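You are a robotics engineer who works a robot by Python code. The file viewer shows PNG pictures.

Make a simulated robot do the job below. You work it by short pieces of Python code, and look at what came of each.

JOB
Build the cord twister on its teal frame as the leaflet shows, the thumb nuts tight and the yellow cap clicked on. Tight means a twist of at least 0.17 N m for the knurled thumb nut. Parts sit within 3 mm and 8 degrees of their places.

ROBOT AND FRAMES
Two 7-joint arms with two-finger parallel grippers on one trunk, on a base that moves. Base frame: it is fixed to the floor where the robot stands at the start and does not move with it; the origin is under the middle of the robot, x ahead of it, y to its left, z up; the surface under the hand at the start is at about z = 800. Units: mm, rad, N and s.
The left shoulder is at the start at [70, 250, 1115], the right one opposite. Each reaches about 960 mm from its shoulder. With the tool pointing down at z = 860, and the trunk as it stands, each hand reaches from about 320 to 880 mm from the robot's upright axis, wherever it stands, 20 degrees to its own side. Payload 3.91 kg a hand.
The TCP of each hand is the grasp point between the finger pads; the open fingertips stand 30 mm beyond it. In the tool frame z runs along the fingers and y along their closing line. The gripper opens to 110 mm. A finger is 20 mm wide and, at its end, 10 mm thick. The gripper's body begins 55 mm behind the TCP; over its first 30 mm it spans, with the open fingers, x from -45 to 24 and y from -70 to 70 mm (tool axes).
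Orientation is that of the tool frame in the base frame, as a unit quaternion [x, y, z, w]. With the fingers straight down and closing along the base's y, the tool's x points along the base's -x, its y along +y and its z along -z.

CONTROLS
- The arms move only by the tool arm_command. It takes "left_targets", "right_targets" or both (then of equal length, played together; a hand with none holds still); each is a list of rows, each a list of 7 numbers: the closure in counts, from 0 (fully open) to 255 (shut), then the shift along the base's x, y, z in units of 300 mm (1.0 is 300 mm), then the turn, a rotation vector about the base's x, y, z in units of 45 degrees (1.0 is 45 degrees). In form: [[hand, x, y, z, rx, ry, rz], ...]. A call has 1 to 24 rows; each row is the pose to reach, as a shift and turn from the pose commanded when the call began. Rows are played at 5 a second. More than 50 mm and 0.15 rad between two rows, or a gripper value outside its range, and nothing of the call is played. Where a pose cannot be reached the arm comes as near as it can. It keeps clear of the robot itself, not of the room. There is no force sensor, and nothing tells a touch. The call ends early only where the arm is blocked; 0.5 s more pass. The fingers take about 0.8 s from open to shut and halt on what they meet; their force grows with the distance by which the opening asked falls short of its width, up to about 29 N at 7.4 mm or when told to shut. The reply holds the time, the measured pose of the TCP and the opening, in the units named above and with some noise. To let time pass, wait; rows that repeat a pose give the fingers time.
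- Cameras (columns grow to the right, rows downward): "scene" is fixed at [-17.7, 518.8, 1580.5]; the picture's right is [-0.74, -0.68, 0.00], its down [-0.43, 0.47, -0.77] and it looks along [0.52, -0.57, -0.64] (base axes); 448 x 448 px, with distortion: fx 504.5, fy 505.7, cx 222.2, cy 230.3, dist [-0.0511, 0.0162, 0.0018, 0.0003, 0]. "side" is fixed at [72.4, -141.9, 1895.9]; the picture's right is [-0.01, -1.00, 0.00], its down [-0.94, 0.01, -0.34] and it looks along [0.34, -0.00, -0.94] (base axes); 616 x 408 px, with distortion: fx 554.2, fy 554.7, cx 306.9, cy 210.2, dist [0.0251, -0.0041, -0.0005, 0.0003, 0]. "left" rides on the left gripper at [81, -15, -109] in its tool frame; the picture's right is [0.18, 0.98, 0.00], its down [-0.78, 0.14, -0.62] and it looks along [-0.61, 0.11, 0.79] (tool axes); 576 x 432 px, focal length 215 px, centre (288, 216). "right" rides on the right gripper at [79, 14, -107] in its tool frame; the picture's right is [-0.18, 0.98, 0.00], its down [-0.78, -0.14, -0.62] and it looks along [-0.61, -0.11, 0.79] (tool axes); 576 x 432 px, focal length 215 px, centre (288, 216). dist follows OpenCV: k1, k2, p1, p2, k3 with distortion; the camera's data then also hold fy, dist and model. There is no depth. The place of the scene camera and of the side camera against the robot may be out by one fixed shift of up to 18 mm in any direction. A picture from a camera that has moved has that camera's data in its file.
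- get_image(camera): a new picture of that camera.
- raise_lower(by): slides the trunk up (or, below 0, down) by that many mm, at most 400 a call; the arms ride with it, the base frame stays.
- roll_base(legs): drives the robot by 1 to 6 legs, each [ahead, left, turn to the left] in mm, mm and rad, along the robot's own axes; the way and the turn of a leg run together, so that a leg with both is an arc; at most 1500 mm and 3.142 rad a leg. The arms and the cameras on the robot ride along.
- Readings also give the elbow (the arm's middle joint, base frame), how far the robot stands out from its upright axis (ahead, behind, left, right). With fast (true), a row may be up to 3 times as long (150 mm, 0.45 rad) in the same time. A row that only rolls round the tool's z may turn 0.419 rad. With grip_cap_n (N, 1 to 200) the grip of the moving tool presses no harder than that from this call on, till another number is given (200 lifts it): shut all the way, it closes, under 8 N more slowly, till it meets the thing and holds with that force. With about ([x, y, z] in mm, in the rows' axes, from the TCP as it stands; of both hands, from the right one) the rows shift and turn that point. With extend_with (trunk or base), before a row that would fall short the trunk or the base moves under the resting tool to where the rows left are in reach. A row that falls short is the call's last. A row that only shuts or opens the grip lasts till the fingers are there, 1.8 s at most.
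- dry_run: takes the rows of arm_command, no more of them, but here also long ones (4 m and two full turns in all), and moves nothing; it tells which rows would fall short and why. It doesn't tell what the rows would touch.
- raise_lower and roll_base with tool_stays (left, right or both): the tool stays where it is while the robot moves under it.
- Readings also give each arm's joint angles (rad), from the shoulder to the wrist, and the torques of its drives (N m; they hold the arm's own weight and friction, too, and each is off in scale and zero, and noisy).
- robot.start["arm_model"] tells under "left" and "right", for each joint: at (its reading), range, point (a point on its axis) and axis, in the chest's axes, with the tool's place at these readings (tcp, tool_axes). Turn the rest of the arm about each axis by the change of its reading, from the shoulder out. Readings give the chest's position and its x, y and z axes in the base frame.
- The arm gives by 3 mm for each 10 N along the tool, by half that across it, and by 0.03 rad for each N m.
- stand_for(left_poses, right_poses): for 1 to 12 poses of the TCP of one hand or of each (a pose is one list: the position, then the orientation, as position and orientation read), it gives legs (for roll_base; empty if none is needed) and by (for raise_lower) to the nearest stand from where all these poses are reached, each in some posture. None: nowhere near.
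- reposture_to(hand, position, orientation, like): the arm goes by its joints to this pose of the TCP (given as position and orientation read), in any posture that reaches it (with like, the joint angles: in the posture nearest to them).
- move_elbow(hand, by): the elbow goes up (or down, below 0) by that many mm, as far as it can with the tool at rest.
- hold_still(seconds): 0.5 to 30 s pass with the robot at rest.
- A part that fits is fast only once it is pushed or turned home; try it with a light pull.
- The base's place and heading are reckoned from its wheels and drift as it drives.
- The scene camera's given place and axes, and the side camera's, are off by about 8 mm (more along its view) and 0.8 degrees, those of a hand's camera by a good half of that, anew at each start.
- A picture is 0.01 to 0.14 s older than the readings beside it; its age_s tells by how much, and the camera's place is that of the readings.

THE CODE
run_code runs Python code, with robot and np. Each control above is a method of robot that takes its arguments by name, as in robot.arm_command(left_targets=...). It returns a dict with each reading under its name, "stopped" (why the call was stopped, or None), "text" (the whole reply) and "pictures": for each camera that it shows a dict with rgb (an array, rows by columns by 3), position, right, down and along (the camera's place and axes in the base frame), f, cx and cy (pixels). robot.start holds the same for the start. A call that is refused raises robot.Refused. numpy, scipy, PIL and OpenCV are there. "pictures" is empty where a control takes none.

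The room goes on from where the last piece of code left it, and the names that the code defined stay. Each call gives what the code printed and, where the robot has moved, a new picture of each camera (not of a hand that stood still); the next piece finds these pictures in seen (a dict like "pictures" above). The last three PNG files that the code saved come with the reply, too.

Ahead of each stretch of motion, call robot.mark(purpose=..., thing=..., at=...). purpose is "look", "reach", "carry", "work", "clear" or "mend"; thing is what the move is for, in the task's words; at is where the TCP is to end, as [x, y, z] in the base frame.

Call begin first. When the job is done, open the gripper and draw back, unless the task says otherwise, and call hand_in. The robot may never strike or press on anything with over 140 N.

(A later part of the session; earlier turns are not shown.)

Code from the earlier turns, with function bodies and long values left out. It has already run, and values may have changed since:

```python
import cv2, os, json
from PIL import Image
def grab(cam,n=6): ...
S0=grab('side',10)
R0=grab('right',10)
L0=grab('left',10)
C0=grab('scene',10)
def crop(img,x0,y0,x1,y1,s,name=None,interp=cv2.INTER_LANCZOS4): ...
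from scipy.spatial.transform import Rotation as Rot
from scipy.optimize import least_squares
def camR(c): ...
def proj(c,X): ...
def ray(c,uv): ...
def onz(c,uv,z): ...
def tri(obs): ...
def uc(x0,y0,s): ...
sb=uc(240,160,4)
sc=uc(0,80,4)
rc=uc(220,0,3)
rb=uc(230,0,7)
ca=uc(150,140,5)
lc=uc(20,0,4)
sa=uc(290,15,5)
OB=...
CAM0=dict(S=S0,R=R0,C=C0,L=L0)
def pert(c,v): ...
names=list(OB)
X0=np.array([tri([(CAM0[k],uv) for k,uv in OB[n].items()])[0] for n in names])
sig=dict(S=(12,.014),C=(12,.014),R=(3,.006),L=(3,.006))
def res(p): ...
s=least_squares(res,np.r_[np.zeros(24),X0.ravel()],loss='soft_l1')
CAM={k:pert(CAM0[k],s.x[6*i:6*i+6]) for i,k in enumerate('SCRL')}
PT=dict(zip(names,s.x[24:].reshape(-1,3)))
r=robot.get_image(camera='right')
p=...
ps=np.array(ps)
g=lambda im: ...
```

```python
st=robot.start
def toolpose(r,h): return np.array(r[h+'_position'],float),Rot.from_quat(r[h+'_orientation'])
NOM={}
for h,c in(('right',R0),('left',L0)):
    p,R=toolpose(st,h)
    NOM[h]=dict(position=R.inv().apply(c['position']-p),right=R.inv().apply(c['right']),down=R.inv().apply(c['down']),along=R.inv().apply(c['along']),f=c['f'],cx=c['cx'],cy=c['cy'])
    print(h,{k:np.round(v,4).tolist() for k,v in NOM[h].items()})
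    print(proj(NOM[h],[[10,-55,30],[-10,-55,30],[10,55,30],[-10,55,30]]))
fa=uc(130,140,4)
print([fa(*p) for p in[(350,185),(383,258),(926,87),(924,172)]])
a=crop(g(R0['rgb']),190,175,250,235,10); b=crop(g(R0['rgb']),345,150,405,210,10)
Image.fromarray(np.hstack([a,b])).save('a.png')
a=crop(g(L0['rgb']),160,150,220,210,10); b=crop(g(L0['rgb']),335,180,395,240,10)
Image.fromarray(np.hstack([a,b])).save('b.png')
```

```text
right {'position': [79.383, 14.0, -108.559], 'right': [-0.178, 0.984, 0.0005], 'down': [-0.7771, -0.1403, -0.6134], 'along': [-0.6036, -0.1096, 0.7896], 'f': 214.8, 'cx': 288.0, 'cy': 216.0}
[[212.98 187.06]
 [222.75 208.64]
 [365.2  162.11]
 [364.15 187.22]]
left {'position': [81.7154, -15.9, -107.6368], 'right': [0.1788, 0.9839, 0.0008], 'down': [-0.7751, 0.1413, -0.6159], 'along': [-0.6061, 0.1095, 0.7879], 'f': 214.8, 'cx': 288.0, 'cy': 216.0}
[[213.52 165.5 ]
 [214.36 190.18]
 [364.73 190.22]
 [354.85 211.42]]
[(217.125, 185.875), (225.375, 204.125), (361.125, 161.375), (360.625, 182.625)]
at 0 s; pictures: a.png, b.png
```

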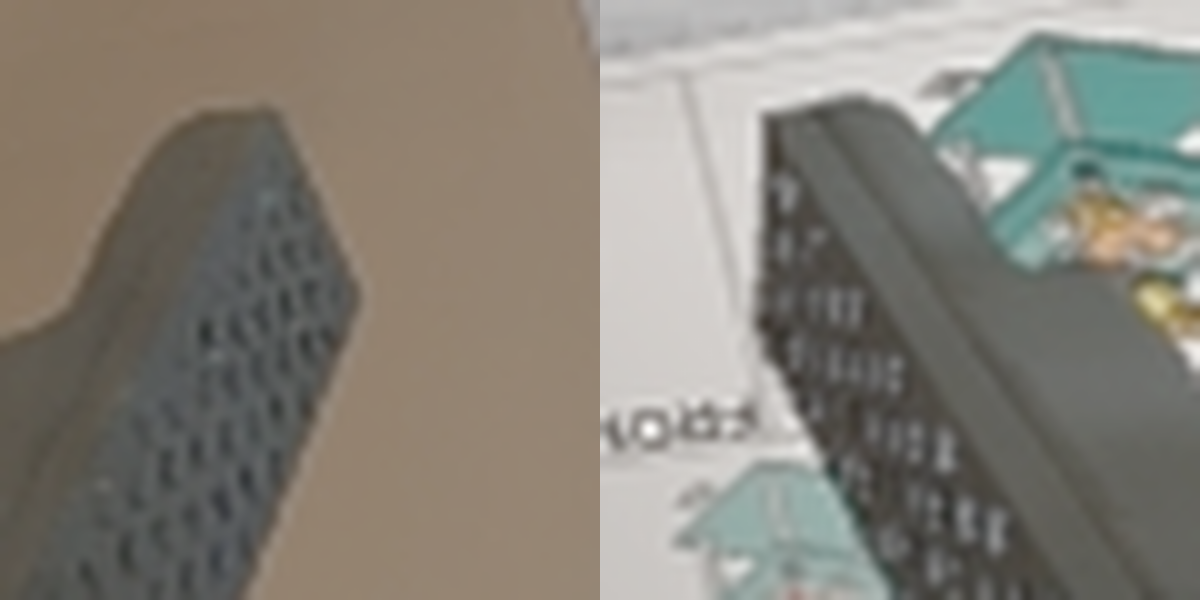

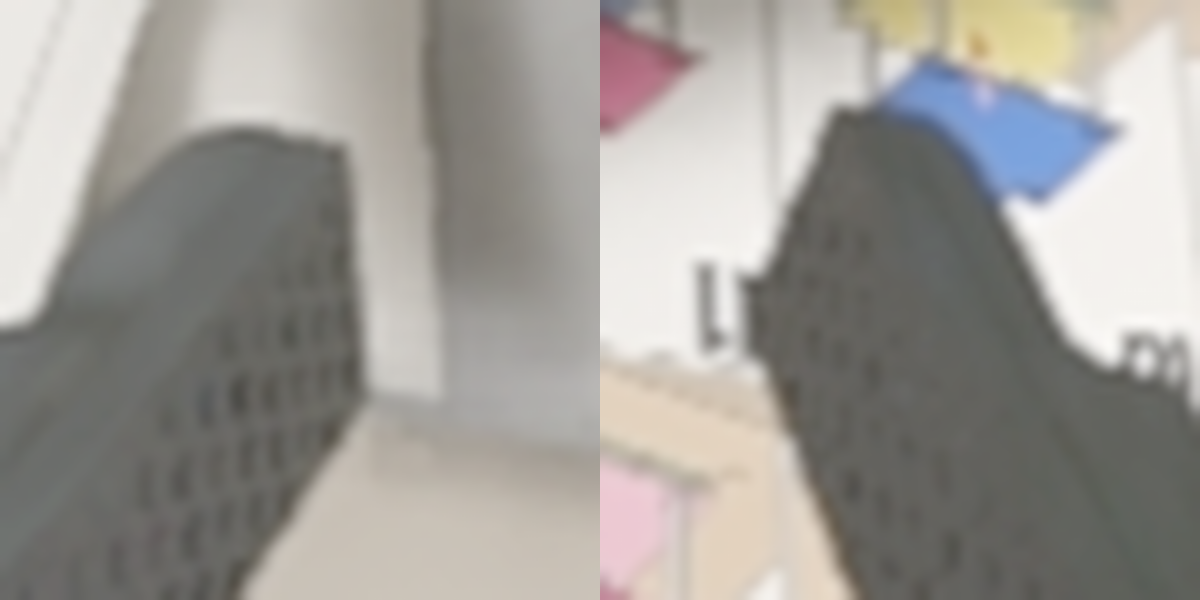

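```python
R00=Rot.from_quat([0,1,0,0])
def RZ(yaw,tilt=None):
    R=Rot.from_euler('z',yaw,degrees=True)*R00
    return R if tilt is None else Rot.from_rotvec(np.radians(tilt))*R
TIP={'R':[uc(190,175,10)(270,106),uc(190,175,10)(360,295),uc(345,150,10)(163,113),uc(345,150,10)(156,328)],
     'L':[uc(160,150,10)(347,148),uc(160,150,10)(366,395),uc(335,180,10)(237,104),uc(335,180,10)(148,325)]}
def res(p):
    cams={k:pert(CAM0[k],p[6*i:6*i+6]) for i,k in enumerate('SCRL')}
    w=p[24]; X=p[25:].reshape(-1,3); r=[]
    for i,k in enumerate('SCRL'): r+=list(p[6*i:6*i+3]/(15 if k in'SC' else 10))+list(p[6*i+3:6*i+6]/sig[k][1])
    for n,x in zip(names,X):
        for k,uv in OB[n].items(): r+=list((proj(cams[k],x)[0]-uv)/.3)
    for k,h in(('R','right'),('L','left')):
        tp,tR=toolpose(st,h)
        r+=list(((proj(cams[k],tp+tR.apply([[w,-55,30],[-w,-55,30],[w,55,30],[-w,55,30]]))-TIP[k])/.4).ravel())
    return np.array(r)
s=least_squares(res,np.r_[s.x[:24],9,np.array([PT[n] for n in names]).ravel()])
print(s.x[:24].reshape(4,6)*[1,1,1,57.3,57.3,57.3],s.x[24], np.sqrt(np.mean(s.fun**2)),s.fun[-16:]*.4)
CAM={k:pert(CAM0[k],s.x[6*i:6*i+6]) for i,k in enumerate('SCRL')}
PT=dict(zip(names,s.x[25:].reshape(-1,3)))
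for n in names: print(n,PT[n])
MOUNT={}
for k,h in(('R','right'),('L','left')):
    p,R=toolpose(st,h); c=CAM[k]
    MOUNT[h]=(R.inv().apply(c['position']-p), R.inv()*Rot.from_matrix(camR(c).T))
    print(h,MOUNT[h][0])

CMD={h:[np.array(st[h+'_position'],float),R00,0.] for h in('left','right')}
LAST=dict(st); LOG=[]
def cnt(op): return float(np.clip(255*(1-op/110.),0,255))
def plan(h,wps,acc=14.):
    """wps: dicts p,R,g(counts),v(mm/row),r(blend radius). returns list of (p,R,g)"""
    P=[CMD[h][0].copy()];Rs=[CMD[h][1]];G=[CMD[h][2]];V=[];B=[]
    for w in wps:
        P.append(np.array(w.get('p',P[-1]),float));Rs.append(w.get('R',Rs[-1]));G.append(w.get('g',G[-1]));V.append(w.get('v',42.));B.append(w.get('r',20.))
    K=300.
    Q=[np.r_[P[0],0,0,0,G[0]]]
    for i in range(1,len(P)): Q.append(np.r_[P[i],(Rs[i]*Rs[0].inv()).as_rotvec()*K,G[i]])
    Q=np.array(Q); nrm=lambda d:max(np.linalg.norm(d[:3]),np.linalg.norm(d[3:6]))
    L=[max(nrm(Q[i+1]-Q[i]),1e-6) for i in range(len(Q)-1)]
    pts=[Q[0]];vs=[V[0]];cur=Q[0]
    for i in range(len(L)):
        b=0 if i==len(L)-1 else min(B[i],L[i]*(.9 if i==0 else .5),L[i+1]*(.9 if i==len(L)-2 else .5))
        a=Q[i+1]+(Q[i]-Q[i+1])*b/L[i]
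        for t in np.linspace(0,1,60)[1:]: pts.append(cur+(a-cur)*t);vs.append(V[i])
        cur=a
        if b>0:
            c=Q[i+1]+(Q[i+2]-Q[i+1])*b/L[i+1]
            for t in np.linspace(0,1,30)[1:]: pts.append((1-t)**2*a+2*t*(1-t)*Q[i+1]+t*t*c);vs.append(V[i]+(V[i+1]-V[i])*t)
            cur=c
    pts=np.array(pts);ds=np.array([max(nrm(d),1e-9) for d in np.diff(pts,axis=0)]);v=np.array(vs,float)
    v[0]=min(v[0],6);v[-1]=min(v[-1],4)
    for i in range(1,len(v)): v[i]=min(v[i],np.sqrt(v[i-1]**2+2*acc*ds[i-1]))
    for i in range(len(v)-2,-1,-1): v[i]=min(v[i],np.sqrt(v[i+1]**2+2*acc*ds[i]))
    T=np.r_[0,np.cumsum(ds/((v[1:]+v[:-1])/2))];n=max(1,int(np.ceil(T[-1])))
    out=[]
    for t in np.linspace(0,T[-1],n+1)[1:]:
        q=np.array([np.interp(t,T,pts[:,j]) for j in range(7)])
        out.append((q[:3],Rot.from_rotvec(q[3:6]/K)*Rs[0],q[6]))
    return out
def torows(h,path):
    p0,R0_,_=CMD[h]
    return [[float(np.clip(g,0,255))]+((p-p0)/300).tolist()+((R*R0_.inv()).as_rotvec()/(np.pi/4)).tolist() for p,R,g in path]
def report(r,h):
    p,R=toolpose(r,h)
    print(h[0],'t',r['time'],'pos',p,'err',p-CMD[h][0],'rot err',np.degrees((R*CMD[h][1].inv()).as_rotvec()),'open',r[h+'_opening'],'stop',r['stopped'])
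def play(paths,quiet=False,**kw):
    n=max(len(p) for p in paths.values())
    paths={h:p+[p[-1]]*(n-len(p)) for h,p in paths.items()}
    k=int(np.ceil(n/24)); m=int(np.ceil(n/k))
    for i in range(0,n,m):
        r=robot.arm_command(**{h+'_targets':torows(h,p[i:i+m]) for h,p in paths.items()},**kw)
        for h,p in paths.items():
            q=p[i:i+m][-1]; CMD[h]=[q[0].copy(),q[1],q[2]]
        LAST.update(r); LOG.append({k_:v for k_,v in r.items() if k_!='pictures'})
        if not quiet:
            for h in paths: report(r,h)
        if r['stopped']: print(r['text']); raise RuntimeError('stopped: '+str(r['stopped']))
    return r
def go(h,*wps,hold=0,quiet=False,**kw):
    p=plan(h,wps); return play({h:p+[p[-1]]*hold},quiet=quiet,**kw)
def dry(h,*wps):
    p=plan(h,wps); n=len(p)
    if n>24: p=[p[int(round(i))] for i in np.linspace(0,n-1,24)]
    r=robot.dry_run(**{h+'_targets':torows(h,p)}); print(n,'rows;',r['text']); return r
dry('right',dict(p=[365,-370,990],R=RZ(10)),dict(p=[336,-245,930],R=RZ(45)),dict(p=[336,-245,840]))
dry('right',dict(p=[365,-370,990],R=RZ(10)),dict(p=[352,-63,930],R=RZ(45)),dict(p=[352,-63,835]))
dry('right',dict(p=[365,-370,990],R=RZ(-20)),dict(p=[336,-245,930],R=RZ(-90)),dict(p=[336,-245,840]))
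```

```text
[[  4.69  -7.96 -19.57   0.2    0.11   0.63]
 [-13.8  -15.9   -6.66   0.76   0.29  -0.63]
 [ -2.56   1.2    8.43  -0.01  -0.22  -0.38]
 [  5.15   8.48  -9.95   0.34   0.14  -0.04]] 9.222850174076138 0.5453801573617088 [ 0.3  -0.06 -0.17  0.11 -0.16 -0.37  0.05  0.28 -0.24 -0.06  0.18  0.08  0.24  0.52 -0.2  -0.52]
hole_far [ 410.   -351.65  873.82]
hole_left [ 380.38 -321.77  873.88]
hole_right [ 379.89 -381.34  873.93]
hole_near [ 350.04 -351.13  873.82]
plate_fl [ 435.33 -296.95  872.56]
plate_fr [ 433.01 -407.44  875.66]
plate_nl [ 326.59 -296.2   873.45]
stud_fl [ 422.49 -310.21  904.72]
stud_fr [ 421.67 -393.45  904.03]
stud_nr [ 337.63 -392.64  903.12]
stud_nl [ 338.18 -309.43  904.85]
cap [ 463.29 -290.79  803.7 ]
nutA [ 459.29 -217.78  809.69]
nutB [ 412.57 -130.54  809.93]
spA [ 500.48 -338.98  810.41]
spB [ 377.21 -209.78  811.67]
red1 [395.62 -51.19 804.14]
red2 [579.47 -79.99 803.51]
spC [628.43 -85.63 814.4 ]
nutC [670.88 -67.8  812.52]
bush0 [352.47 -57.09 811.34]
bush1 [ 336.77 -154.42  813.54]
bush2 [ 336.34 -197.2   812.74]
bhole [ 336.81 -111.6   807.07]
pin1 [ 518.72 -112.79  844.09]
pin2 [ 518.38 -155.77  844.11]
pin3 [ 518.18 -198.45  843.7 ]
pin4 [ 517.93 -241.52  843.8 ]
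sun [ 519.05 -427.25  809.72]
suntop [ 519.43 -427.09  847.68]
leaf_bl [ 564.07 -125.37  802.59]
leaf_br [ 562.71 -543.47  800.48]
leaf_tl [ 713.44 -126.89 1062.26]
gleaf_br [569.32 -11.6  802.66]
lid_knob [502.65  -3.03 832.19]
crankknob [ 461.85 -439.5   823.37]
crankhole [ 471.67 -398.48  801.77]
cov_fl [ 423.53 -470.53  814.03]
cov_fr [ 423.27 -577.46  811.84]
cov_nl [ 317.96 -470.06  812.09]
cov_c [ 370.91 -523.45  812.9 ]
right [  81.93   15.2  -116.99]
left [ 76.54  -7.42 -97.7 ]
14 rows; right hand would fall short: row 10, 11, 12, 13, 14 (row 10: joint 4 at its end (1 is at the shoulder); short by 21.0 mm and 0.087 rad; another posture of the arm reaches the last pose; with extend_with the robot looks for a place from which the rows are in reach)
17 rows; right hand would fall short: row 13, 14, 15, 16, 17 (row 13: joint 1, 2 at its end (1 is at the shoulder); short by 18.0 mm and 0.035 rad; another posture of the arm reaches the last pose; with extend_with the robot looks for a place from which the rows are in reach)
18 rows; right hand would fall short: row 13, 14, 15, 16, 17, 18 (row 13: joint 4 at its end (1 is at the shoulder); short by 15.0 mm and 0.122 rad; another posture of the arm reaches the last pose; with extend_with the robot looks for a place from which the rows are in reach)
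at 0 s; pictures: scene, side
```

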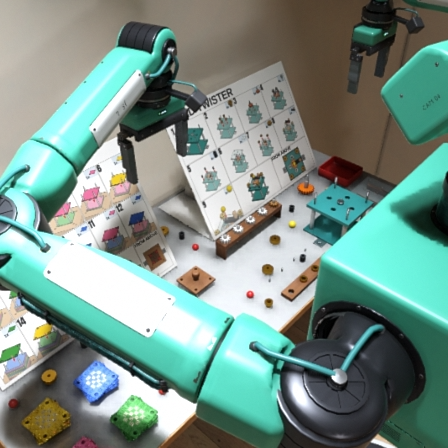

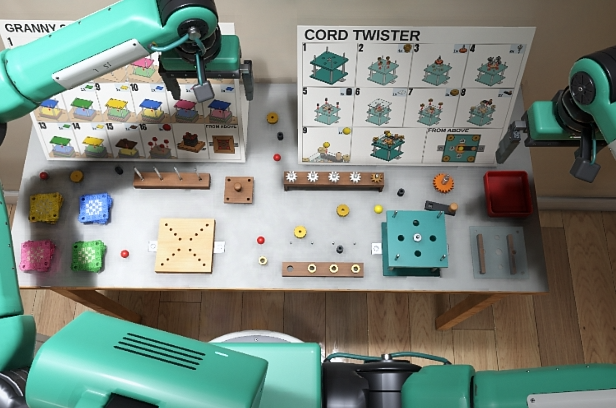

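```python
AM=st['arm_model']
def fk(h,q,full=False):
    m=AM[h]; R=np.eye(3); t=np.zeros(3); pts=[];axs=[]
    for i in range(7):
        p=R@np.array(m['point'][i])+t; a=R@np.array(m['axis'][i]); a/=np.linalg.norm(a); pts.append(p);axs.append(a)
        Ri=Rot.from_rotvec(a*(q[i]-m['at'][i])).as_matrix()
        R=Ri@R; t=Ri@(t-p)+p
    tcp=R@np.array(m['tcp'])+t; Rt=R@np.array(m['tool_axes']).T
    return (tcp,Rt,np.array(pts),np.array(axs)) if full else (tcp,Rt)
def chest(r): return np.array(r['chest position'],float),np.array(r['chest axes'],float).T
cp,cR=chest(st)
for h in('left','right'):
    t,Rt=fk(h,st[h+'_joint angles']); print(cp+cR@t, st[h+'_position'])
def ik(h,p,R,q0,dz=0,dx=0,w=0.02,ch=None):
    cp_,cR_=ch if ch is not None else (cp+[dx,0,dz],cR)
    pt=cR_.T@(np.array(p)-cp_); Rt=cR_.T@R.as_matrix(); rg=np.array(AM[h]['range'])
    q0=np.clip(q0,rg[:,0]+.02,rg[:,1]-.02)
    def f(q):
        t,Rr=fk(h,q); return np.r_[(t-pt)/10,Rot.from_matrix(Rr@Rt.T).as_rotvec()*20,w*(q-q0)]
    s=least_squares(f,q0,bounds=(rg[:,0],rg[:,1])); t,Rr,pts,_=fk(h,s.x,True)
    return s.x,np.linalg.norm(s.fun[:6])*10,cp_+cR_@pts[3]
poses={'b3':([336,-240,835],RZ(45)),'b3hi':([336,-240,930],RZ(45)),'b0':([352,-57,830],RZ(45)),'b1hi':([336,-154,930],RZ(45)),'fr':([380,-352,905],RZ(45)),'frhi':([350,-352,980],RZ(0)),'pin':([518,-113,875],RZ(0)),'cov':([371,-523,835],RZ(0)),'sun':([519,-427,850],RZ(0)),'nutC':([650,-68,825],RZ(90,[0,-40,0]))}
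for dz,dx in((100,0),(200,0),(250,0),(300,0),(100,-80),(150,-80)):
    print('dz',dz,'dx',dx)
    for n,(p,R) in poses.items():
        q,e,el=ik('right',p,R,np.array([.4,1.0,1.2,2.0,1.2,-1.4,.3]),dz,dx); print('  ',n,q,round(e,1),el.round())
r=robot.stand_for(right_poses=[list(p)+list(R.as_quat()) for p,R in poses.values()]); print(r['text'])
```

```text
[ 567.46   14.83 1100.02] [569.9, 13.1, 1097.3]
[ 439.77 -500.51 1129.02] [442.3, -502.2, 1125.5]
dz 100 dx 0
   b3 [ 0.03  0.68 -0.47  2.37  0.67 -1.96  0.07] 0.0 [  97. -494.  899.]
   b3hi [ 0.39  0.86 -0.62  2.5   1.06 -2.01  0.39] 0.0 [ 188. -546.  973.]
   b0 [ 0.44  0.38 -1.04  2.18  0.64 -2.01  0.49] 0.0 [ 242. -381.  878.]
   b1hi [ 0.68  0.68 -1.    2.46  1.07 -2.01  0.67] 0.0 [ 281. -489.  972.]
   fr [ 0.05  0.92 -0.15  2.31  1.01 -1.94 -0.08] 0.0 [ 104. -566.  971.]
   frhi [ 0.13  1.05 -0.07  2.45  1.27 -2.01  0.86] 0.0 [ 116. -596. 1019.]
   pin [ 0.64  0.37 -0.79  1.87  0.77 -2.01  0.95] 0.0 [ 308. -383.  922.]
   cov [-0.34  0.89  0.31  2.01  0.94 -1.73  0.16] 0.0 [   6. -565.  977.]
   sun [ 0.28  0.68 -0.12  1.79  0.74 -1.94  0.24] 0.0 [ 176. -499.  920.]
   nutC [ 0.54  0.24 -0.81  1.66  0.05 -1.37 -0.74] 0.0 [ 282. -332.  886.]
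dz 200 dx 0
   b3 [-0.11  0.62 -0.49  2.18  0.48 -1.73 -0.07] 0.0 [  52. -474.  984.]
   b3hi [ 0.02  0.67 -0.47  2.36  0.65 -1.95  0.06] 0.0 [  94. -493.  998.]
   b0 [ 0.12  0.26 -0.84  2.    0.28 -1.87  0.13] 0.0 [ 130. -340.  930.]
   b1hi [ 0.22  0.55 -0.77  2.33  0.61 -2.01  0.28] 0.0 [ 160. -448.  979.]
   fr [-0.08  0.83 -0.22  2.18  0.79 -1.75 -0.2 ] 0.0 [  67. -543. 1043.]
   frhi [-0.12  0.8  -0.03  2.36  0.88 -1.98  0.61] 0.0 [  58. -537. 1036.]
   pin [ 0.34  0.15 -0.52  1.73  0.32 -1.94  0.58] 0.0 [ 221. -301.  948.]
   cov [-0.32  0.77  0.18  1.84  0.78 -1.57  0.06] 0.0 [   1. -530. 1038.]
   sun [ 0.19  0.58 -0.12  1.64  0.61 -1.75  0.14] 0.0 [ 154. -468.  990.]
   nutC [ 0.43  0.18 -0.78  1.46 -0.07 -1.14 -0.75] 0.0 [ 247. -309.  961.]
dz 250 dx 0
   b3 [-0.15  0.57 -0.5   2.06  0.41 -1.62 -0.13] 0.0 [  37. -459. 1026.]
   b3hi [-0.06  0.65 -0.48  2.27  0.55 -1.83 -0.01] 0.0 [  69. -485. 1041.]
   b0 [ 0.06  0.24 -0.81  1.88  0.21 -1.75  0.07] 0.0 [ 107. -332.  975.]
   b1hi [ 0.06  0.48 -0.69  2.24  0.43 -1.93  0.1 ] 0.0 [ 107. -422. 1006.]
   fr [-0.12  0.78 -0.26  2.09  0.7  -1.66 -0.26] 0.0 [  54. -528. 1078.]
   frhi [-0.19  0.74 -0.06  2.29  0.75 -1.88  0.52] 0.0 [  34. -519. 1071.]
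   pin [ 0.29  0.13 -0.5   1.64  0.26 -1.83  0.53] 0.0 [ 202. -291.  989.]
   cov [-0.29  0.7   0.14  1.73  0.71 -1.49  0.  ] 0.0 [   3. -510. 1068.]
   sun [ 0.17  0.53 -0.12  1.54  0.54 -1.65  0.09] 0.0 [ 149. -450. 1027.]
   nutC [ 0.39  0.14 -0.75  1.33 -0.13 -1.01 -0.74] 0.0 [ 235. -293. 1003.]
dz 300 dx 0
   b3 [-0.17  0.52 -0.5   1.93  0.36 -1.51 -0.19] 0.0 [  28. -441. 1066.]
   b3hi [-0.11  0.61 -0.49  2.17  0.47 -1.72 -0.08] 0.0 [  50. -473. 1083.]
   b0 [ 0.01  0.21 -0.78  1.76  0.16 -1.62  0.01] 0.0 [  91. -320. 1022.]
   b1hi [-0.01  0.46 -0.68  2.13  0.35 -1.81  0.03] 0.0 [  82. -415. 1051.]
   fr [-0.15  0.72 -0.29  1.98  0.63 -1.57 -0.31] 0.0 [  45. -510. 1112.]
   frhi [-0.24  0.68 -0.09  2.2   0.64 -1.78  0.45] 0.0 [  16. -500. 1107.]
   pin [ 0.25  0.09 -0.48  1.53  0.2  -1.71  0.47] 0.0 [ 188. -278. 1034.]
   cov [-0.25  0.63  0.1   1.61  0.65 -1.41 -0.06] 0.0 [  10. -489. 1100.]
   sun [ 0.17  0.47 -0.12  1.42  0.48 -1.55  0.03] 0.0 [ 149. -430. 1066.]
   nutC [ 0.37  0.09 -0.72  1.17 -0.2  -0.88 -0.73] 0.0 [ 229. -272. 1048.]
dz 100 dx -80
   b3 [ 0.21  0.6  -0.48  2.17  0.7  -1.98 -0.02] 0.0 [  77. -470.  892.]
   b3hi [ 0.53  0.79 -0.65  2.28  1.06 -2.01  0.26] 0.0 [ 151. -525.  972.]
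   b0 [ 0.48  0.3  -0.89  1.99  0.62 -2.01  0.3 ] 0.0 [ 181. -354.  878.]
   b1hi [ 0.72  0.63 -0.91  2.24  1.06 -2.01  0.48] 0.0 [ 218. -473.  973.]
   fr [ 0.29  0.8  -0.26  2.1   0.95 -2.01 -0.18] 0.0 [  91. -532.  949.]
   frhi [ 0.43  0.99 -0.33  2.23  1.23 -2.01  0.8 ] 0.0 [ 101. -582. 1020.]
   pin [ 0.69  0.23 -0.65  1.6   0.62 -2.01  0.72] 0.0 [ 253. -330.  923.]
   cov [-0.01  0.86  0.1   1.82  0.88 -1.8   0.13] 0.0 [   8. -554.  955.]
   sun [ 0.49  0.57 -0.17  1.53  0.62 -1.93  0.13] 0.0 [ 168. -462.  926.]
   nutC [ 0.65  0.15 -0.75  1.39  0.08 -1.25 -0.84] 0.0 [ 243. -297.  908.]
dz 150 dx -80
   b3 [ 0.14  0.58 -0.49  2.09  0.61 -1.87 -0.09] 0.0 [  54. -462.  932.]
   b3hi [ 0.34  0.69 -0.55  2.23  0.86 -2.01  0.12] 0.0 [ 113. -498.  975.]
   b0 [ 0.32  0.23 -0.79  1.91  0.42 -1.96  0.12] 0.0 [ 129. -326.  897.]
   b1hi [ 0.53  0.57 -0.83  2.2   0.86 -2.01  0.34] 0.0 [ 176. -455.  975.]
   fr [ 0.21  0.76 -0.28  2.04  0.85 -1.91 -0.24] 0.0 [  71. -523.  983.]
   frhi [ 0.27  0.88 -0.25  2.2   1.05 -2.01  0.7 ] 0.0 [  78. -556. 1023.]
   pin [ 0.55  0.1  -0.48  1.54  0.35 -1.98  0.52] 0.0 [ 214. -281.  935.]
   cov [-0.03  0.79  0.07  1.74  0.8  -1.72  0.07] 0.0 [   3. -536.  985.]
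   sun [ 0.44  0.53 -0.17  1.46  0.57 -1.83  0.09] 0.0 [ 158. -449.  961.]
   nutC [ 0.6   0.12 -0.73  1.29  0.03 -1.14 -0.85] 0.0 [ 229. -285.  945.]
legs: []
by: 100.0
at 0 s; pictures: scene, side
```

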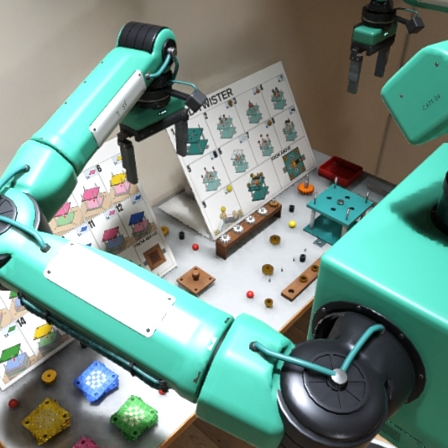

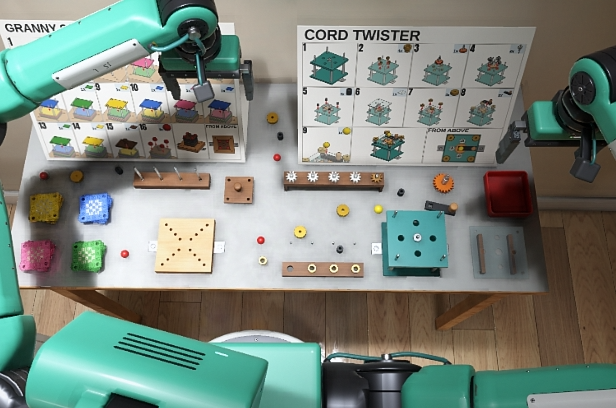

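```python
robot.mark(purpose='reach',thing='brass bush',at=[336,-240,838])
r=robot.raise_lower(by=230,tool_stays='right'); LAST.update(r); print(r['text'])
```

```text
time: 3.9
left_position: [570.5, 12.5, 1327.0]
left_orientation: [0.0, 1.0, 0.0, -0.001]
left_opening: 109.8
left_joint angles: [1.738, 0.304, -1.335, 1.559, -1.408, 1.855, -1.843]
left_joint torques: [26.93, -1.04, 9.11, -2.22, 0.19, -0.08, 0.03]
left_elbow: [452.1, 351.3, 1410.8]
right_position: [442.8, -502.1, 1124.6]
right_orientation: [0.0, 1.0, 0.001, 0.0]
right_opening: 110.2
right_joint angles: [-0.267, 1.791, 0.047, 2.012, 1.67, -1.276, 0.463]
right_joint torques: [13.75, 18.1, 6.07, -3.93, 0.17, -0.24, 0.25]
right_elbow: [111.8, -640.2, 1424.7]
trunk travel left (down, up): [-780.0, 160.0]
robot x, y, heading: [-0.5, -0.4, 0.001]
stands out: [619.0, 290.0, 423.0, 721.0]
chest position: [3.9, -2.3, 1342.2]
chest axes: [[1.0, 0.0, -0.0034], [0.0, 1.0, 0.0016], [0.0034, -0.0016, 1.0]]
at 4 s; pictures: scene, left, side
```

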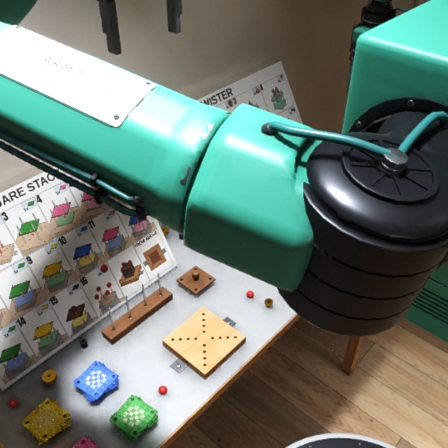

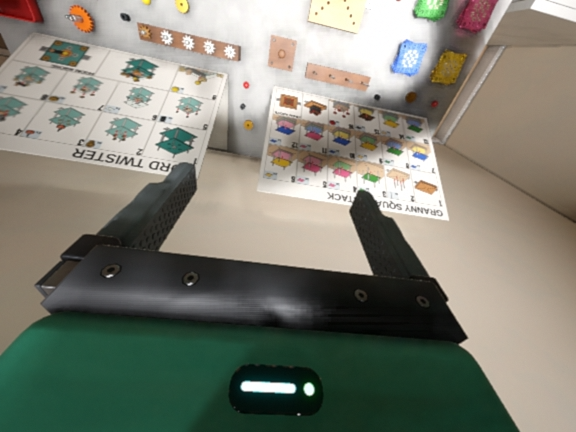

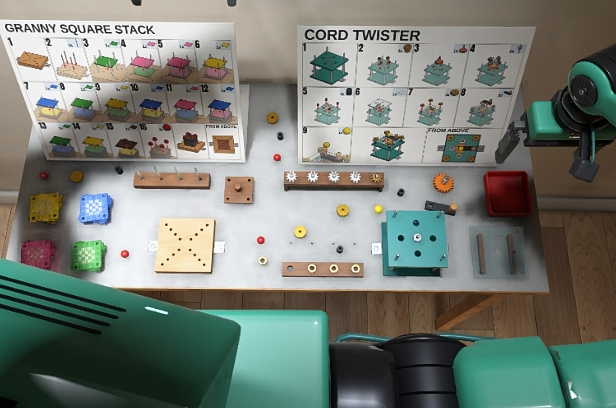

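```python
L1=grab('left',6); L1pose=toolpose(LAST,'left'); S1=grab('side',6); C1=grab('scene',6)
CMD['left'][0]=CMD['left'][0]+[0,0,230]
ch=chest(LAST)
q0=np.array(LAST['right_joint angles'])
pW=np.array([372,-335,1000.]); RW=RZ(25)
qW,e,el=ik('right',pW,RW,np.array([-.1,.85,-.15,2.3,.9,-1.8,.2]),ch=ch); print(qW,e,el)
for t in np.linspace(0,1,6):
    p,Rt=fk('right',q0+(qW-q0)*t); print(ch[0]+ch[1]@p,Rt[:,2])
```

```text
[ 0.01  0.85 -0.2   2.31  0.9  -1.92  0.26] 6.665783125900282e-05 [  91.17 -547.58 1074.8 ]
[ 439.98 -500.68 1127.65] [ 0.01 -0.   -1.  ]
[ 409.78 -490.04 1084.83] [-0.04 -0.   -1.  ]
[ 388.93 -465.21 1048.01] [-0.06 -0.   -1.  ]
[ 376.91 -429.03 1020.19] [-0.06 -0.   -1.  ]
[ 372.1  -384.55 1003.72] [-0.04 -0.   -1.  ]
[ 372.01 -335.   1000.  ] [ 0. -0. -1.]
at 4 s; pictures: none, as the robot has not moved
```

```python
r=robot.reposture_to(hand='right',position=pW.tolist(),orientation=RW.as_quat().tolist(),like=qW.tolist()); LAST.update(r); print(r['text'])
CMD['right']=[pW.copy(),RW,0.]
VIEWS={}
def snap(name,h='right',n=6):
    c=grab(h,n); p,R=toolpose(LAST,h)
    VIEWS[name]=dict(h=h,rgb=c['rgb'],p=p,R=R,cmd=(CMD[h][0].copy(),CMD[h][1]),op=LAST[h+'_opening'],raw={k:v for k,v in c.items() if k!='rgb'},q=np.array(LAST[h+'_joint angles']))
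    return VIEWS[name]
def hcam(h,p,R,mount=None):
    t,Rm=mount or MOUNT[h]; M=(R*Rm).as_matrix()
    return dict(position=p+R.apply(t),right=M[:,0],down=M[:,1],along=M[:,2],f=214.8,cx=PP[0],cy=PP[1])
PP=[288.,216.]
def vcam(v):
    if isinstance(v,str): v=VIEWS[v]
    c=hcam(v['h'],v['p'],v['R']); c['rgb']=v['rgb']; return c
v=snap('w0'); c=vcam(v)
im=cv2.resize(v['rgb'],None,fx=3,fy=3,interpolation=cv2.INTER_CUBIC)
for n in names:
    u=proj(c,PT[n])[0]; cv2.circle(im,(int(u[0]*3+1.5),int(u[1]*3+1.5)),2,(255,0,255),-1)
Image.fromarray(im[:800,200:]).save('a.png')
for k in('right','down','along'): print(np.round(v['R'].inv().apply(v['raw'][k]),4))
print(v['R'].inv().apply(v['raw']['position']-v['p']))
```

```text
time: 6.9
left_position: [569.0, 13.1, 1326.4]
left_orientation: [0.0, 1.0, 0.0, -0.001]
left_opening: 109.8
left_joint angles: [1.738, 0.302, -1.337, 1.56, -1.41, 1.854, -1.841]
left_joint torques: [26.36, -0.64, 8.49, -2.07, 0.18, -0.16, 0.17]
left_elbow: [452.7, 350.3, 1411.8]
right_position: [372.7, -335.0, 1001.0]
right_orientation: [-0.217, 0.976, 0.001, 0.001]
right_opening: 110.2
right_joint angles: [0.052, 0.984, -0.312, 2.32, 0.976, -1.794, 0.353]
right_joint torques: [10.22, 11.94, 4.47, 4.89, 0.09, -0.2, 0.44]
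right_elbow: [100.5, -579.6, 1118.9]
trunk travel left (down, up): [-780.0, 160.0]
robot x, y, heading: [-0.5, -0.4, 0.001]
stands out: [618.0, 290.0, 423.0, 668.0]
chest position: [4.0, -1.4, 1343.6]
chest axes: [[1.0, 0.0, -0.0033], [0.0, 1.0, 0.0012], [0.0033, -0.0012, 1.0]]
[-0.18  0.98 -0.  ]
[-0.78 -0.14 -0.61]
[-0.6  -0.11  0.79]
[  79.35   12.89 -107.87]
at 7 s; pictures: scene, right, side, a.png
```

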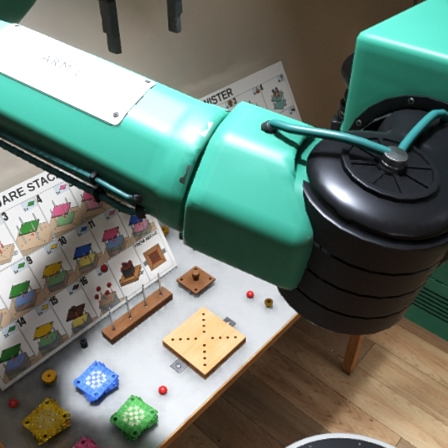

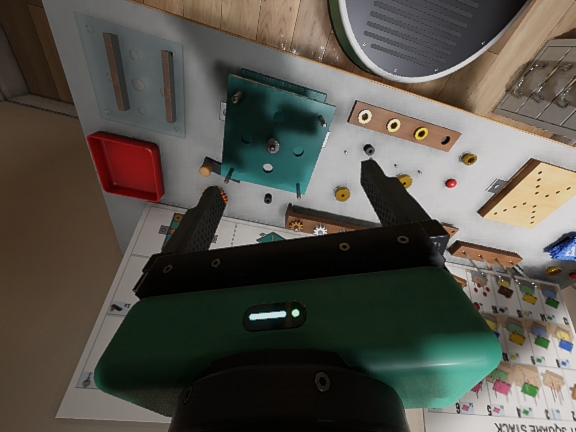

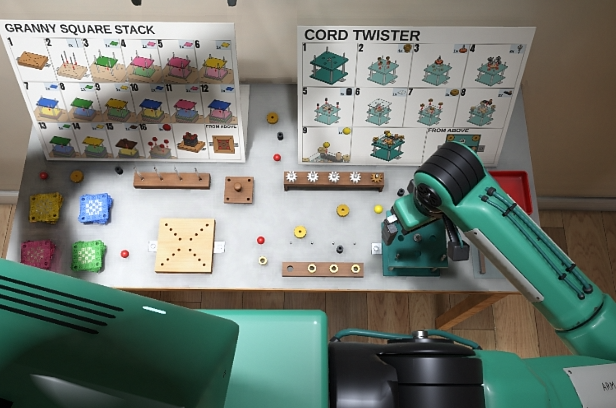

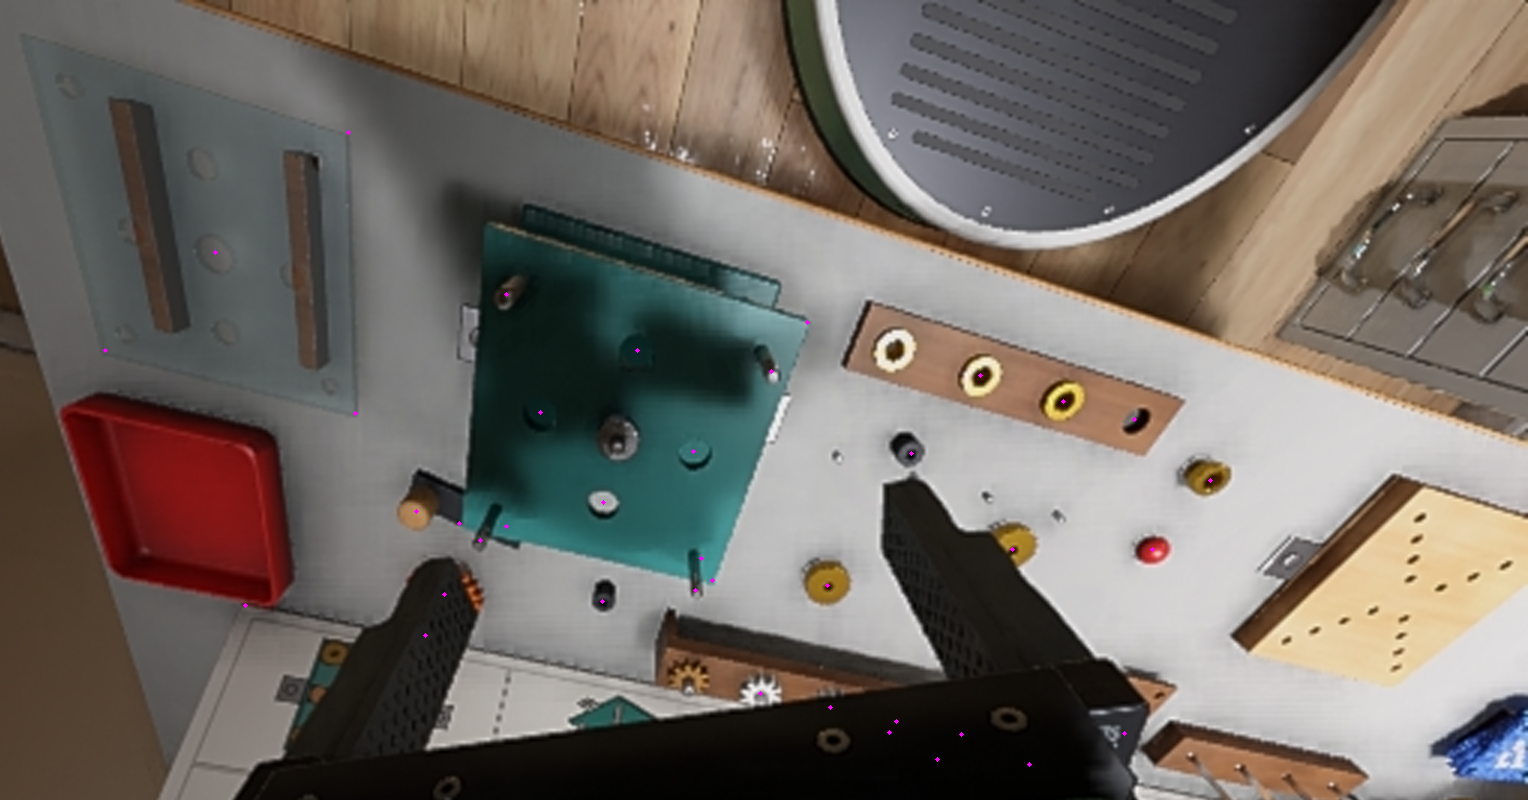

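```python
np.set_printoptions(precision=4)
p=robot.get_image(camera='left')['pictures']['left']
for c in (L0,L1,p): print(c['position'],c['right'],c['down'],c['along'])
for c in (R0,VIEWS['w0']['raw']): print(c['position'],c['right'],c['down'],c['along'])
print(seen['right']['position'])
np.set_printoptions(precision=2)
crop(g(VIEWS['w0']['rgb']),210,60,350,210,7,'a.png')
crop(VIEWS['w0']['rgb'],335,90,490,205,8,'b.png')
```

```text
[ 488.4   -2.8 1205.1] [-0.1788  0.9839 -0.0004] [0.7763 0.1413 0.6143] [ 0.6045  0.1095 -0.7891]
[ 489.4   -2.9 1435.2] [-0.1786  0.984   0.0026] [0.7769 0.1394 0.6139] [ 0.6037  0.1117 -0.7893]
[ 489.1   -1.9 1434.8] [-0.1785  0.984   0.0017] [0.7765 0.1398 0.6144] [ 0.6043  0.111  -0.7889]
[ 362.7 -488.2 1233.9] [ 0.178   0.984  -0.0001] [ 0.7759 -0.1403  0.615 ] [ 0.6052 -0.1096 -0.7884]
[ 295.2 -357.2 1108.7] [-0.2542  0.9672  0.0022] [0.762  0.1989 0.6162] [ 0.5956  0.1583 -0.7875]
[ 295.2 -357.2 1108.7]
at 7 s; pictures: a.png, b.png
```

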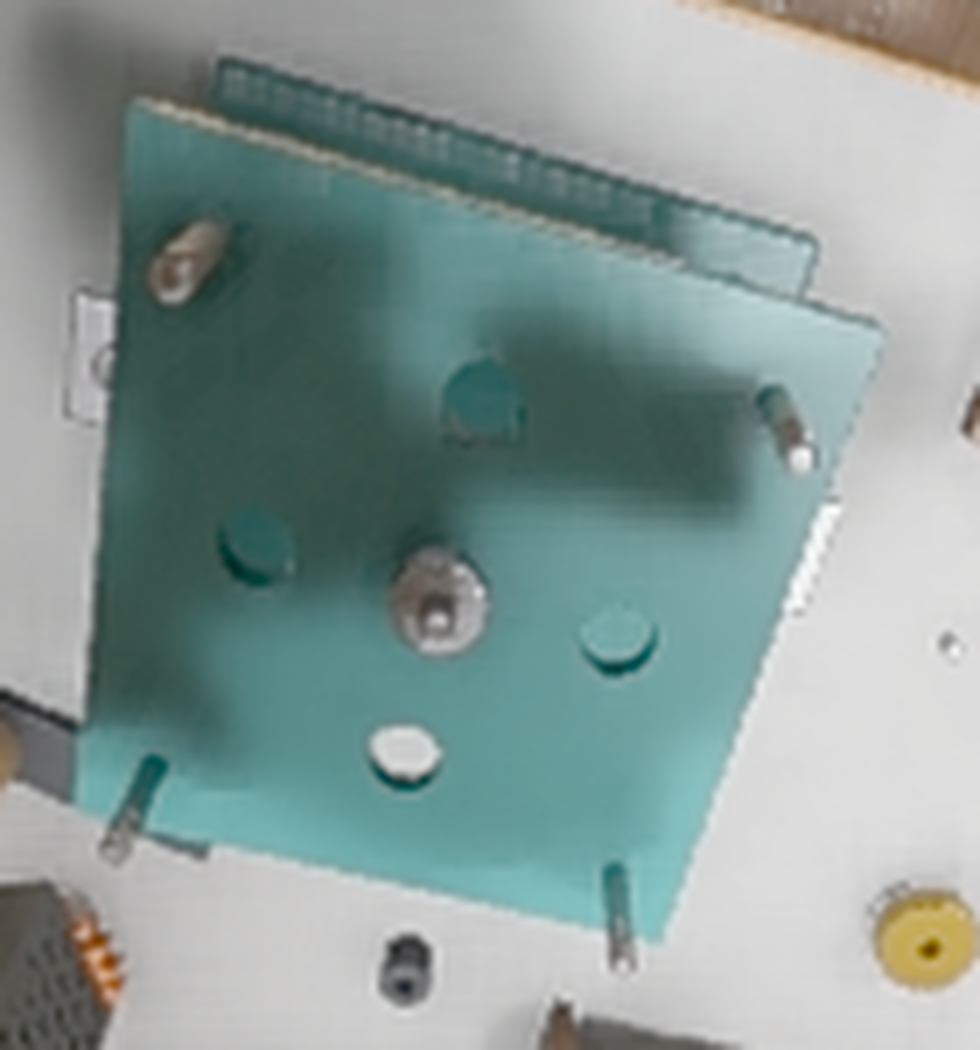

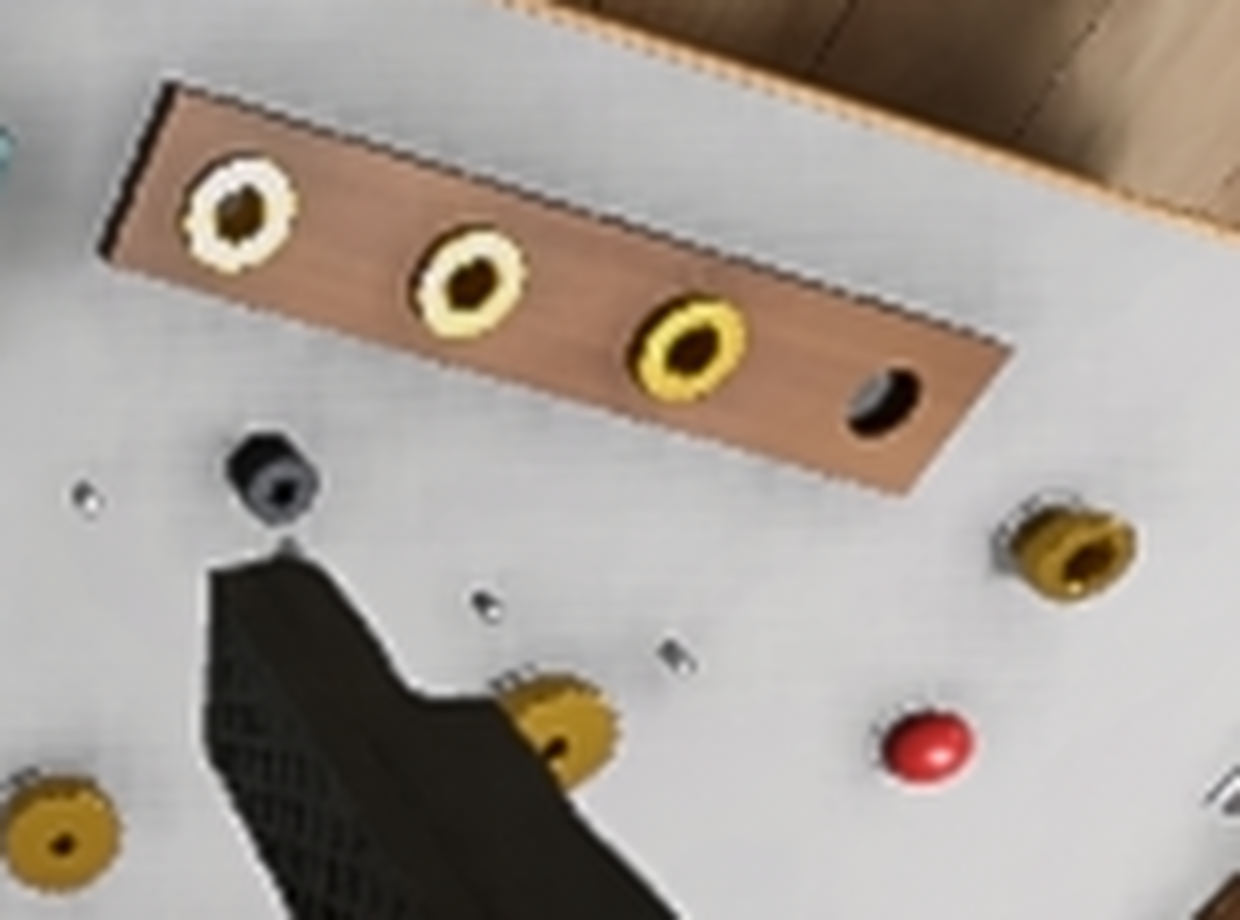

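```python
b3=onz(vcam('w0'),uc(335,90,8)(240,213),812.8); print(b3)
go('right',dict(p=[b3[0],b3[1],965],R=RZ(42),g=cnt(45),r=40),dict(p=[b3[0],b3[1],872],R=RZ(45),g=cnt(32),v=30))
v=snap('b3pre'); crop(v['rgb'],130,40,450,260,4,'a.png')
```

```text
[ 336.08 -239.58  812.8 ]
r t 8.9 pos [ 336.1 -238.6  872.1] err [0.02 0.98 0.1 ] rot err [ 0.12  0.3  -0.08] open 31.9 stop None
at 9 s; pictures: scene, right, side, a.png
```

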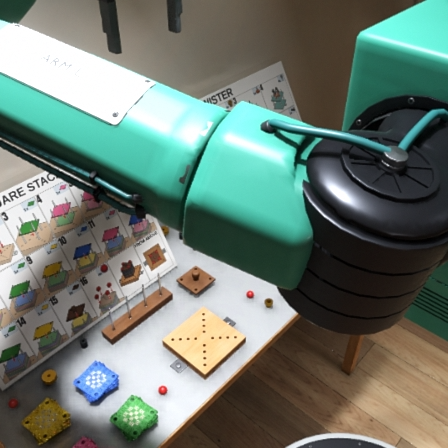

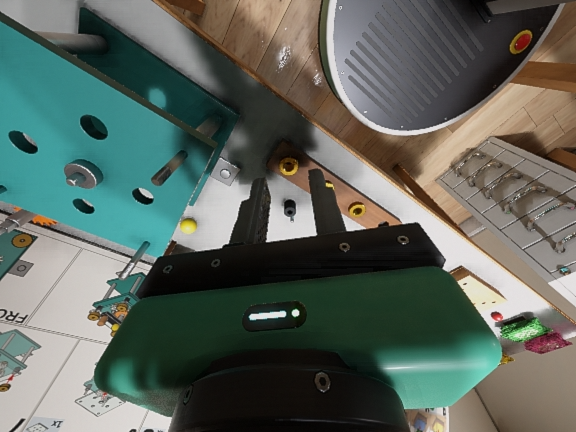

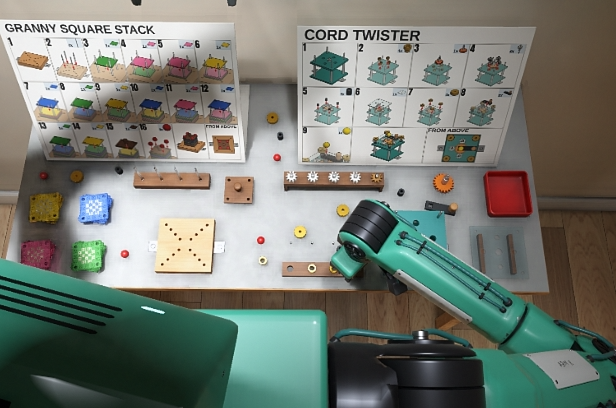

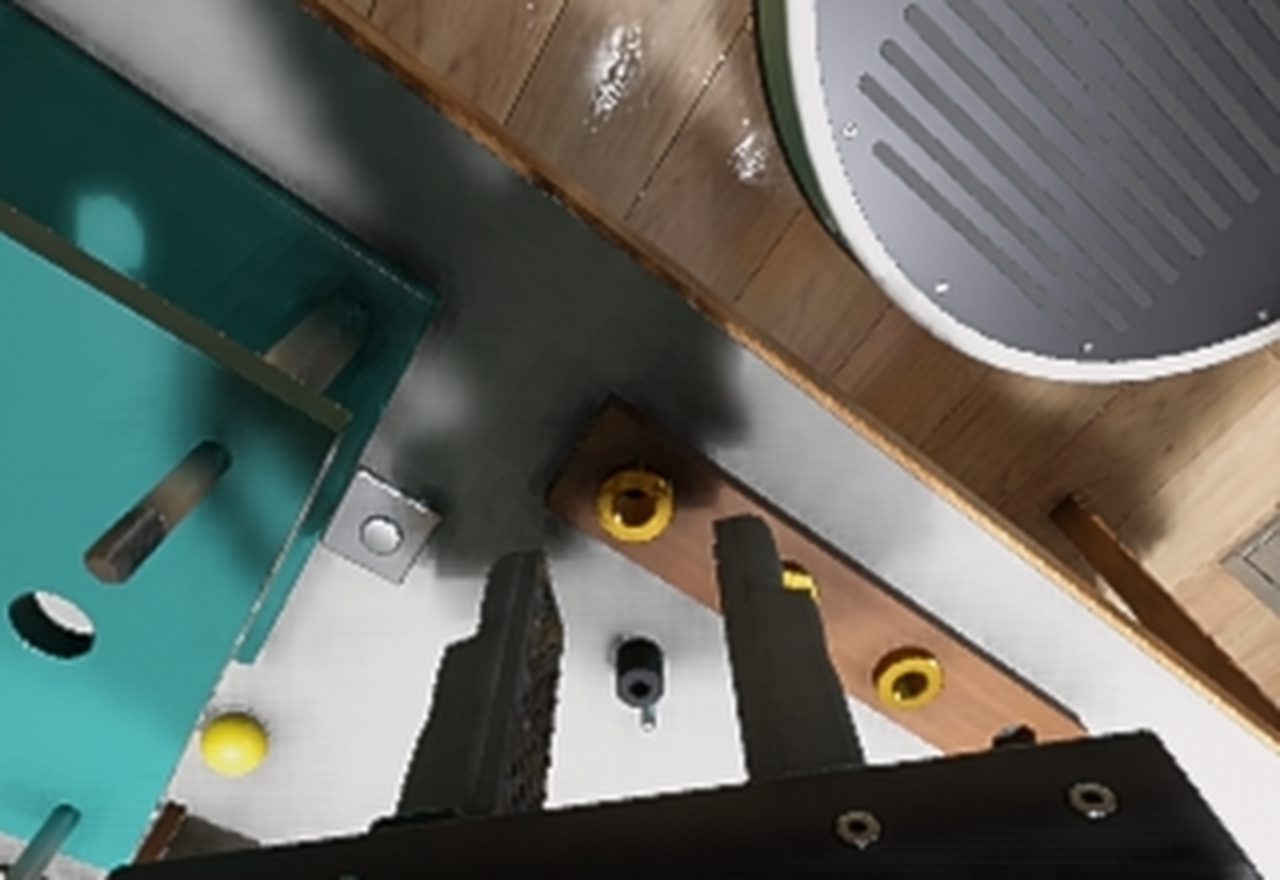

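```python
from scipy.ndimage import map_coordinates, gaussian_filter1d
VIEWS['r0']=dict(h='right',rgb=R0['rgb'],p=toolpose(st,'right')[0],R=toolpose(st,'right')[1],cmd=None,op=110,raw={k:v for k,v in R0.items() if k!='rgb'})
VIEWS['l0']=dict(h='left',rgb=L0['rgb'],p=toolpose(st,'left')[0],R=toolpose(st,'left')[1],cmd=None,op=110,raw={k:v for k,v in L0.items() if k!='rgb'})
VIEWS['l1']=dict(h='left',rgb=L1['rgb'],p=L1pose[0],R=L1pose[1],cmd=None,op=110,raw={k:v for k,v in L1.items() if k!='rgb'})
def rawmount(h):
    vs=[v for v in VIEWS.values() if v['h']==h]
    t=np.mean([v['R'].inv().apply(v['raw']['position']-v['p']) for v in vs],0)
    R=Rot.concatenate([v['R'].inv()*Rot.from_matrix(camR(v['raw']).T) for v in vs]).mean()
    return t,R
RAWM={'right':(np.array([79.2,13.9,-107.5]),rawmount('right')[1]),'left':(np.array([81.3,-15.2,-108.5]),rawmount('left')[1])}
print(rawmount('right')[0],rawmount('left')[0])
def fuse(v):
    if 'p0' not in v: v['p0'],v['R0']=v['p'],v['R']
    t,Rm=RAWM[v['h']]; R2=Rot.from_matrix(camR(v['raw']).T)*Rm.inv()
    R=Rot.concatenate([v['R0'],R2]).mean(weights=[.4,.6]); p2=v['raw']['position']-R.apply(t)
    v['p'],v['R']=(v['p0']+p2)/2,R
for v in VIEWS.values(): fuse(v)
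_snap=snap
def snap(name,h='right',n=6):
    v=_snap(name,h,n); fuse(v); return v
def circ(c,r,a0=0,a1=360,n=48):
    a=np.radians(np.linspace(a0,a1,n,endpoint=(a1-a0)%360!=0)); return np.array(c)+r*np.stack([np.cos(a),np.sin(a),0*a],1)
def seg(A,B,n=30,t0=.04,t1=.96): return np.array(A)+np.linspace(t0,t1,n)[:,None]*(np.array(B)-np.array(A))
def edges(c,X,w=2.5,thr=6,feat=None,sign=0):
    u=proj(c,X); t=np.gradient(u,axis=0); t/=np.linalg.norm(t,axis=1)[:,None]; nn=np.stack([t[:,1],-t[:,0]],1)
    s=np.arange(-w-1.5,w+1.51,.125); im=c['rgb'].astype(np.float32)
    im=np.sqrt(im/255)*255
    if feat is not None: im=feat(im)[...,None]
    out=[]
    for p,n_,t_ in zip(u,nn,t):
        if not(3<p[0]<im.shape[1]-4 and 3<p[1]<im.shape[0]-4): continue
        pr=np.mean([[map_coordinates(im[...,k],(p+s[:,None]*n_+o*t_)[:,::-1].T,order=1) for k in range(im.shape[2])] for o in(-.5,0,.5)],0)
        d=gaussian_filter1d(pr,4,axis=1,order=1)*8
        m=np.sqrt((d**2).mean(0)) if not sign else sign*d.mean(0)
        m2=np.where(np.abs(s)<=w,m,-1); i=int(np.argmax(m2))
        if m[i]<thr or m[i]<m[i-1] or m[i]<m[i+1]: continue
        out.append(p+s[i]*n_)
    return np.array(out).reshape(-1,2)
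def rays(c,U):
    if 'dist' in c: return np.array([ray(c,u) for u in U])
    return np.c_[(U[:,0]-c['cx'])/c['f'],(U[:,1]-c['cy'])/c['f'],np.ones(len(U))]@camR(c)
def rcirc(c,U,cen,r):
    d=rays(c,U); X=c['position']+d*((cen[2]-c['position'][2])/d[:,2])[:,None]
    e=X[:,:2]-cen[:2]; n=np.linalg.norm(e,axis=1); e/=n[:,None]
    Y=np.c_[cen[:2]+r*e,np.full(len(U),cen[2])]; u=proj(c,Y); t=proj(c,Y+.01*np.c_[-e[:,1],e[:,0],0*n])-u; t/=np.linalg.norm(t,axis=1)[:,None]
    return (U-u)[:,0]*t[:,1]-(U-u)[:,1]*t[:,0]
def rline(c,U,A,B):
    a,b=proj(c,[A,B]); t=(b-a)/np.linalg.norm(b-a); return (U-a)[:,0]*t[1]-(U-a)[:,1]*t[0]
def show(c,box,s,name='a.png',curves=(),pts=(),gam=.6):
    x0,y0,x1,y1=[int(b) for b in box]; x0=max(x0,0);y0=max(y0,0)
    im=np.ascontiguousarray(crop((255*(c['rgb']/255.)**gam).astype(np.uint8),x0,y0,x1,y1,s,interp=cv2.INTER_CUBIC))
    T=lambda U:((np.array(U)-[x0,y0]+.5)*s-.5)
    for X in curves:
        for p in T(proj(c,X)): cv2.circle(im,(int(round(p[0])),int(round(p[1]))),1,(255,0,255),-1)
    for U in pts:
        for p in T(np.array(U).reshape(-1,2)): cv2.circle(im,(int(round(p[0])),int(round(p[1]))),1,(255,0,0),-1)
    if name: Image.fromarray(im).save(name)
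    return im
PAR=dict(fx=380.,fy=-351.5,fz=874.,fyaw=-.4,a=55.,rh=6.2,pitch=30.,rb=8.,hb=4.,so=42.,sh=30.,tw=9.2)
def FP(P,x,y,z=0):
    a=np.radians(P['fyaw']); return np.array([P['fx']+x*np.cos(a)-y*np.sin(a),P['fy']+x*np.sin(a)+y*np.cos(a),P['fz']+z])
HO=dict(far=(1,0),left=(0,1),near=(-1,0),right=(0,-1)); SO=dict(fl=(1,1),nl=(-1,1),nr=(-1,-1),fr=(1,-1))
GEO={}
for k,(a,b) in HO.items(): GEO['h_'+k]=('c',lambda P,a=a,b=b:(FP(P,a*P['pitch'],b*P['pitch']),P['rh']))
GEO['boss']=('c',lambda P:(FP(P,0,0,P['hb']),P['rb']))
for k,(a,b) in dict(far=('fr','fl'),left=('fl','nl'),near=('nl','nr'),right=('nr','fr')).items():
    GEO['e_'+k]=('l',lambda P,a=SO[a],b=SO[b]:(FP(P,a[0]*P['a'],a[1]*P['a']),FP(P,b[0]*P['a'],b[1]*P['a'])))
def curve(k,P=None):
    t,f=GEO[k]; x=f(P or PAR); return circ(*x) if t=='c' else seg(*x,n=50) if t=='l' else np.array([x])
stud=lambda P,k,z=None:FP(P,SO[k][0]*P['so'],SO[k][1]*P['so'],P['sh'] if z is None else z)
cs=[curve(k) for k in GEO]+[circ(stud(PAR,k,z),2.5,n=16) for k in SO for z in(0,30)]
show(vcam('b3pre'),(0,10,250,300),5,'a.png',cs)
show(vcam('w0'),(210,60,350,210),7,'b.png',cs)
show(vcam('r0'),(335,0,450,110),9,'c.png',cs)
```

```text
[  79.65   13.24 -107.86] [  81.52  -15.65 -107.84]
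at 9 s; pictures: a.png, b.png, c.png
```

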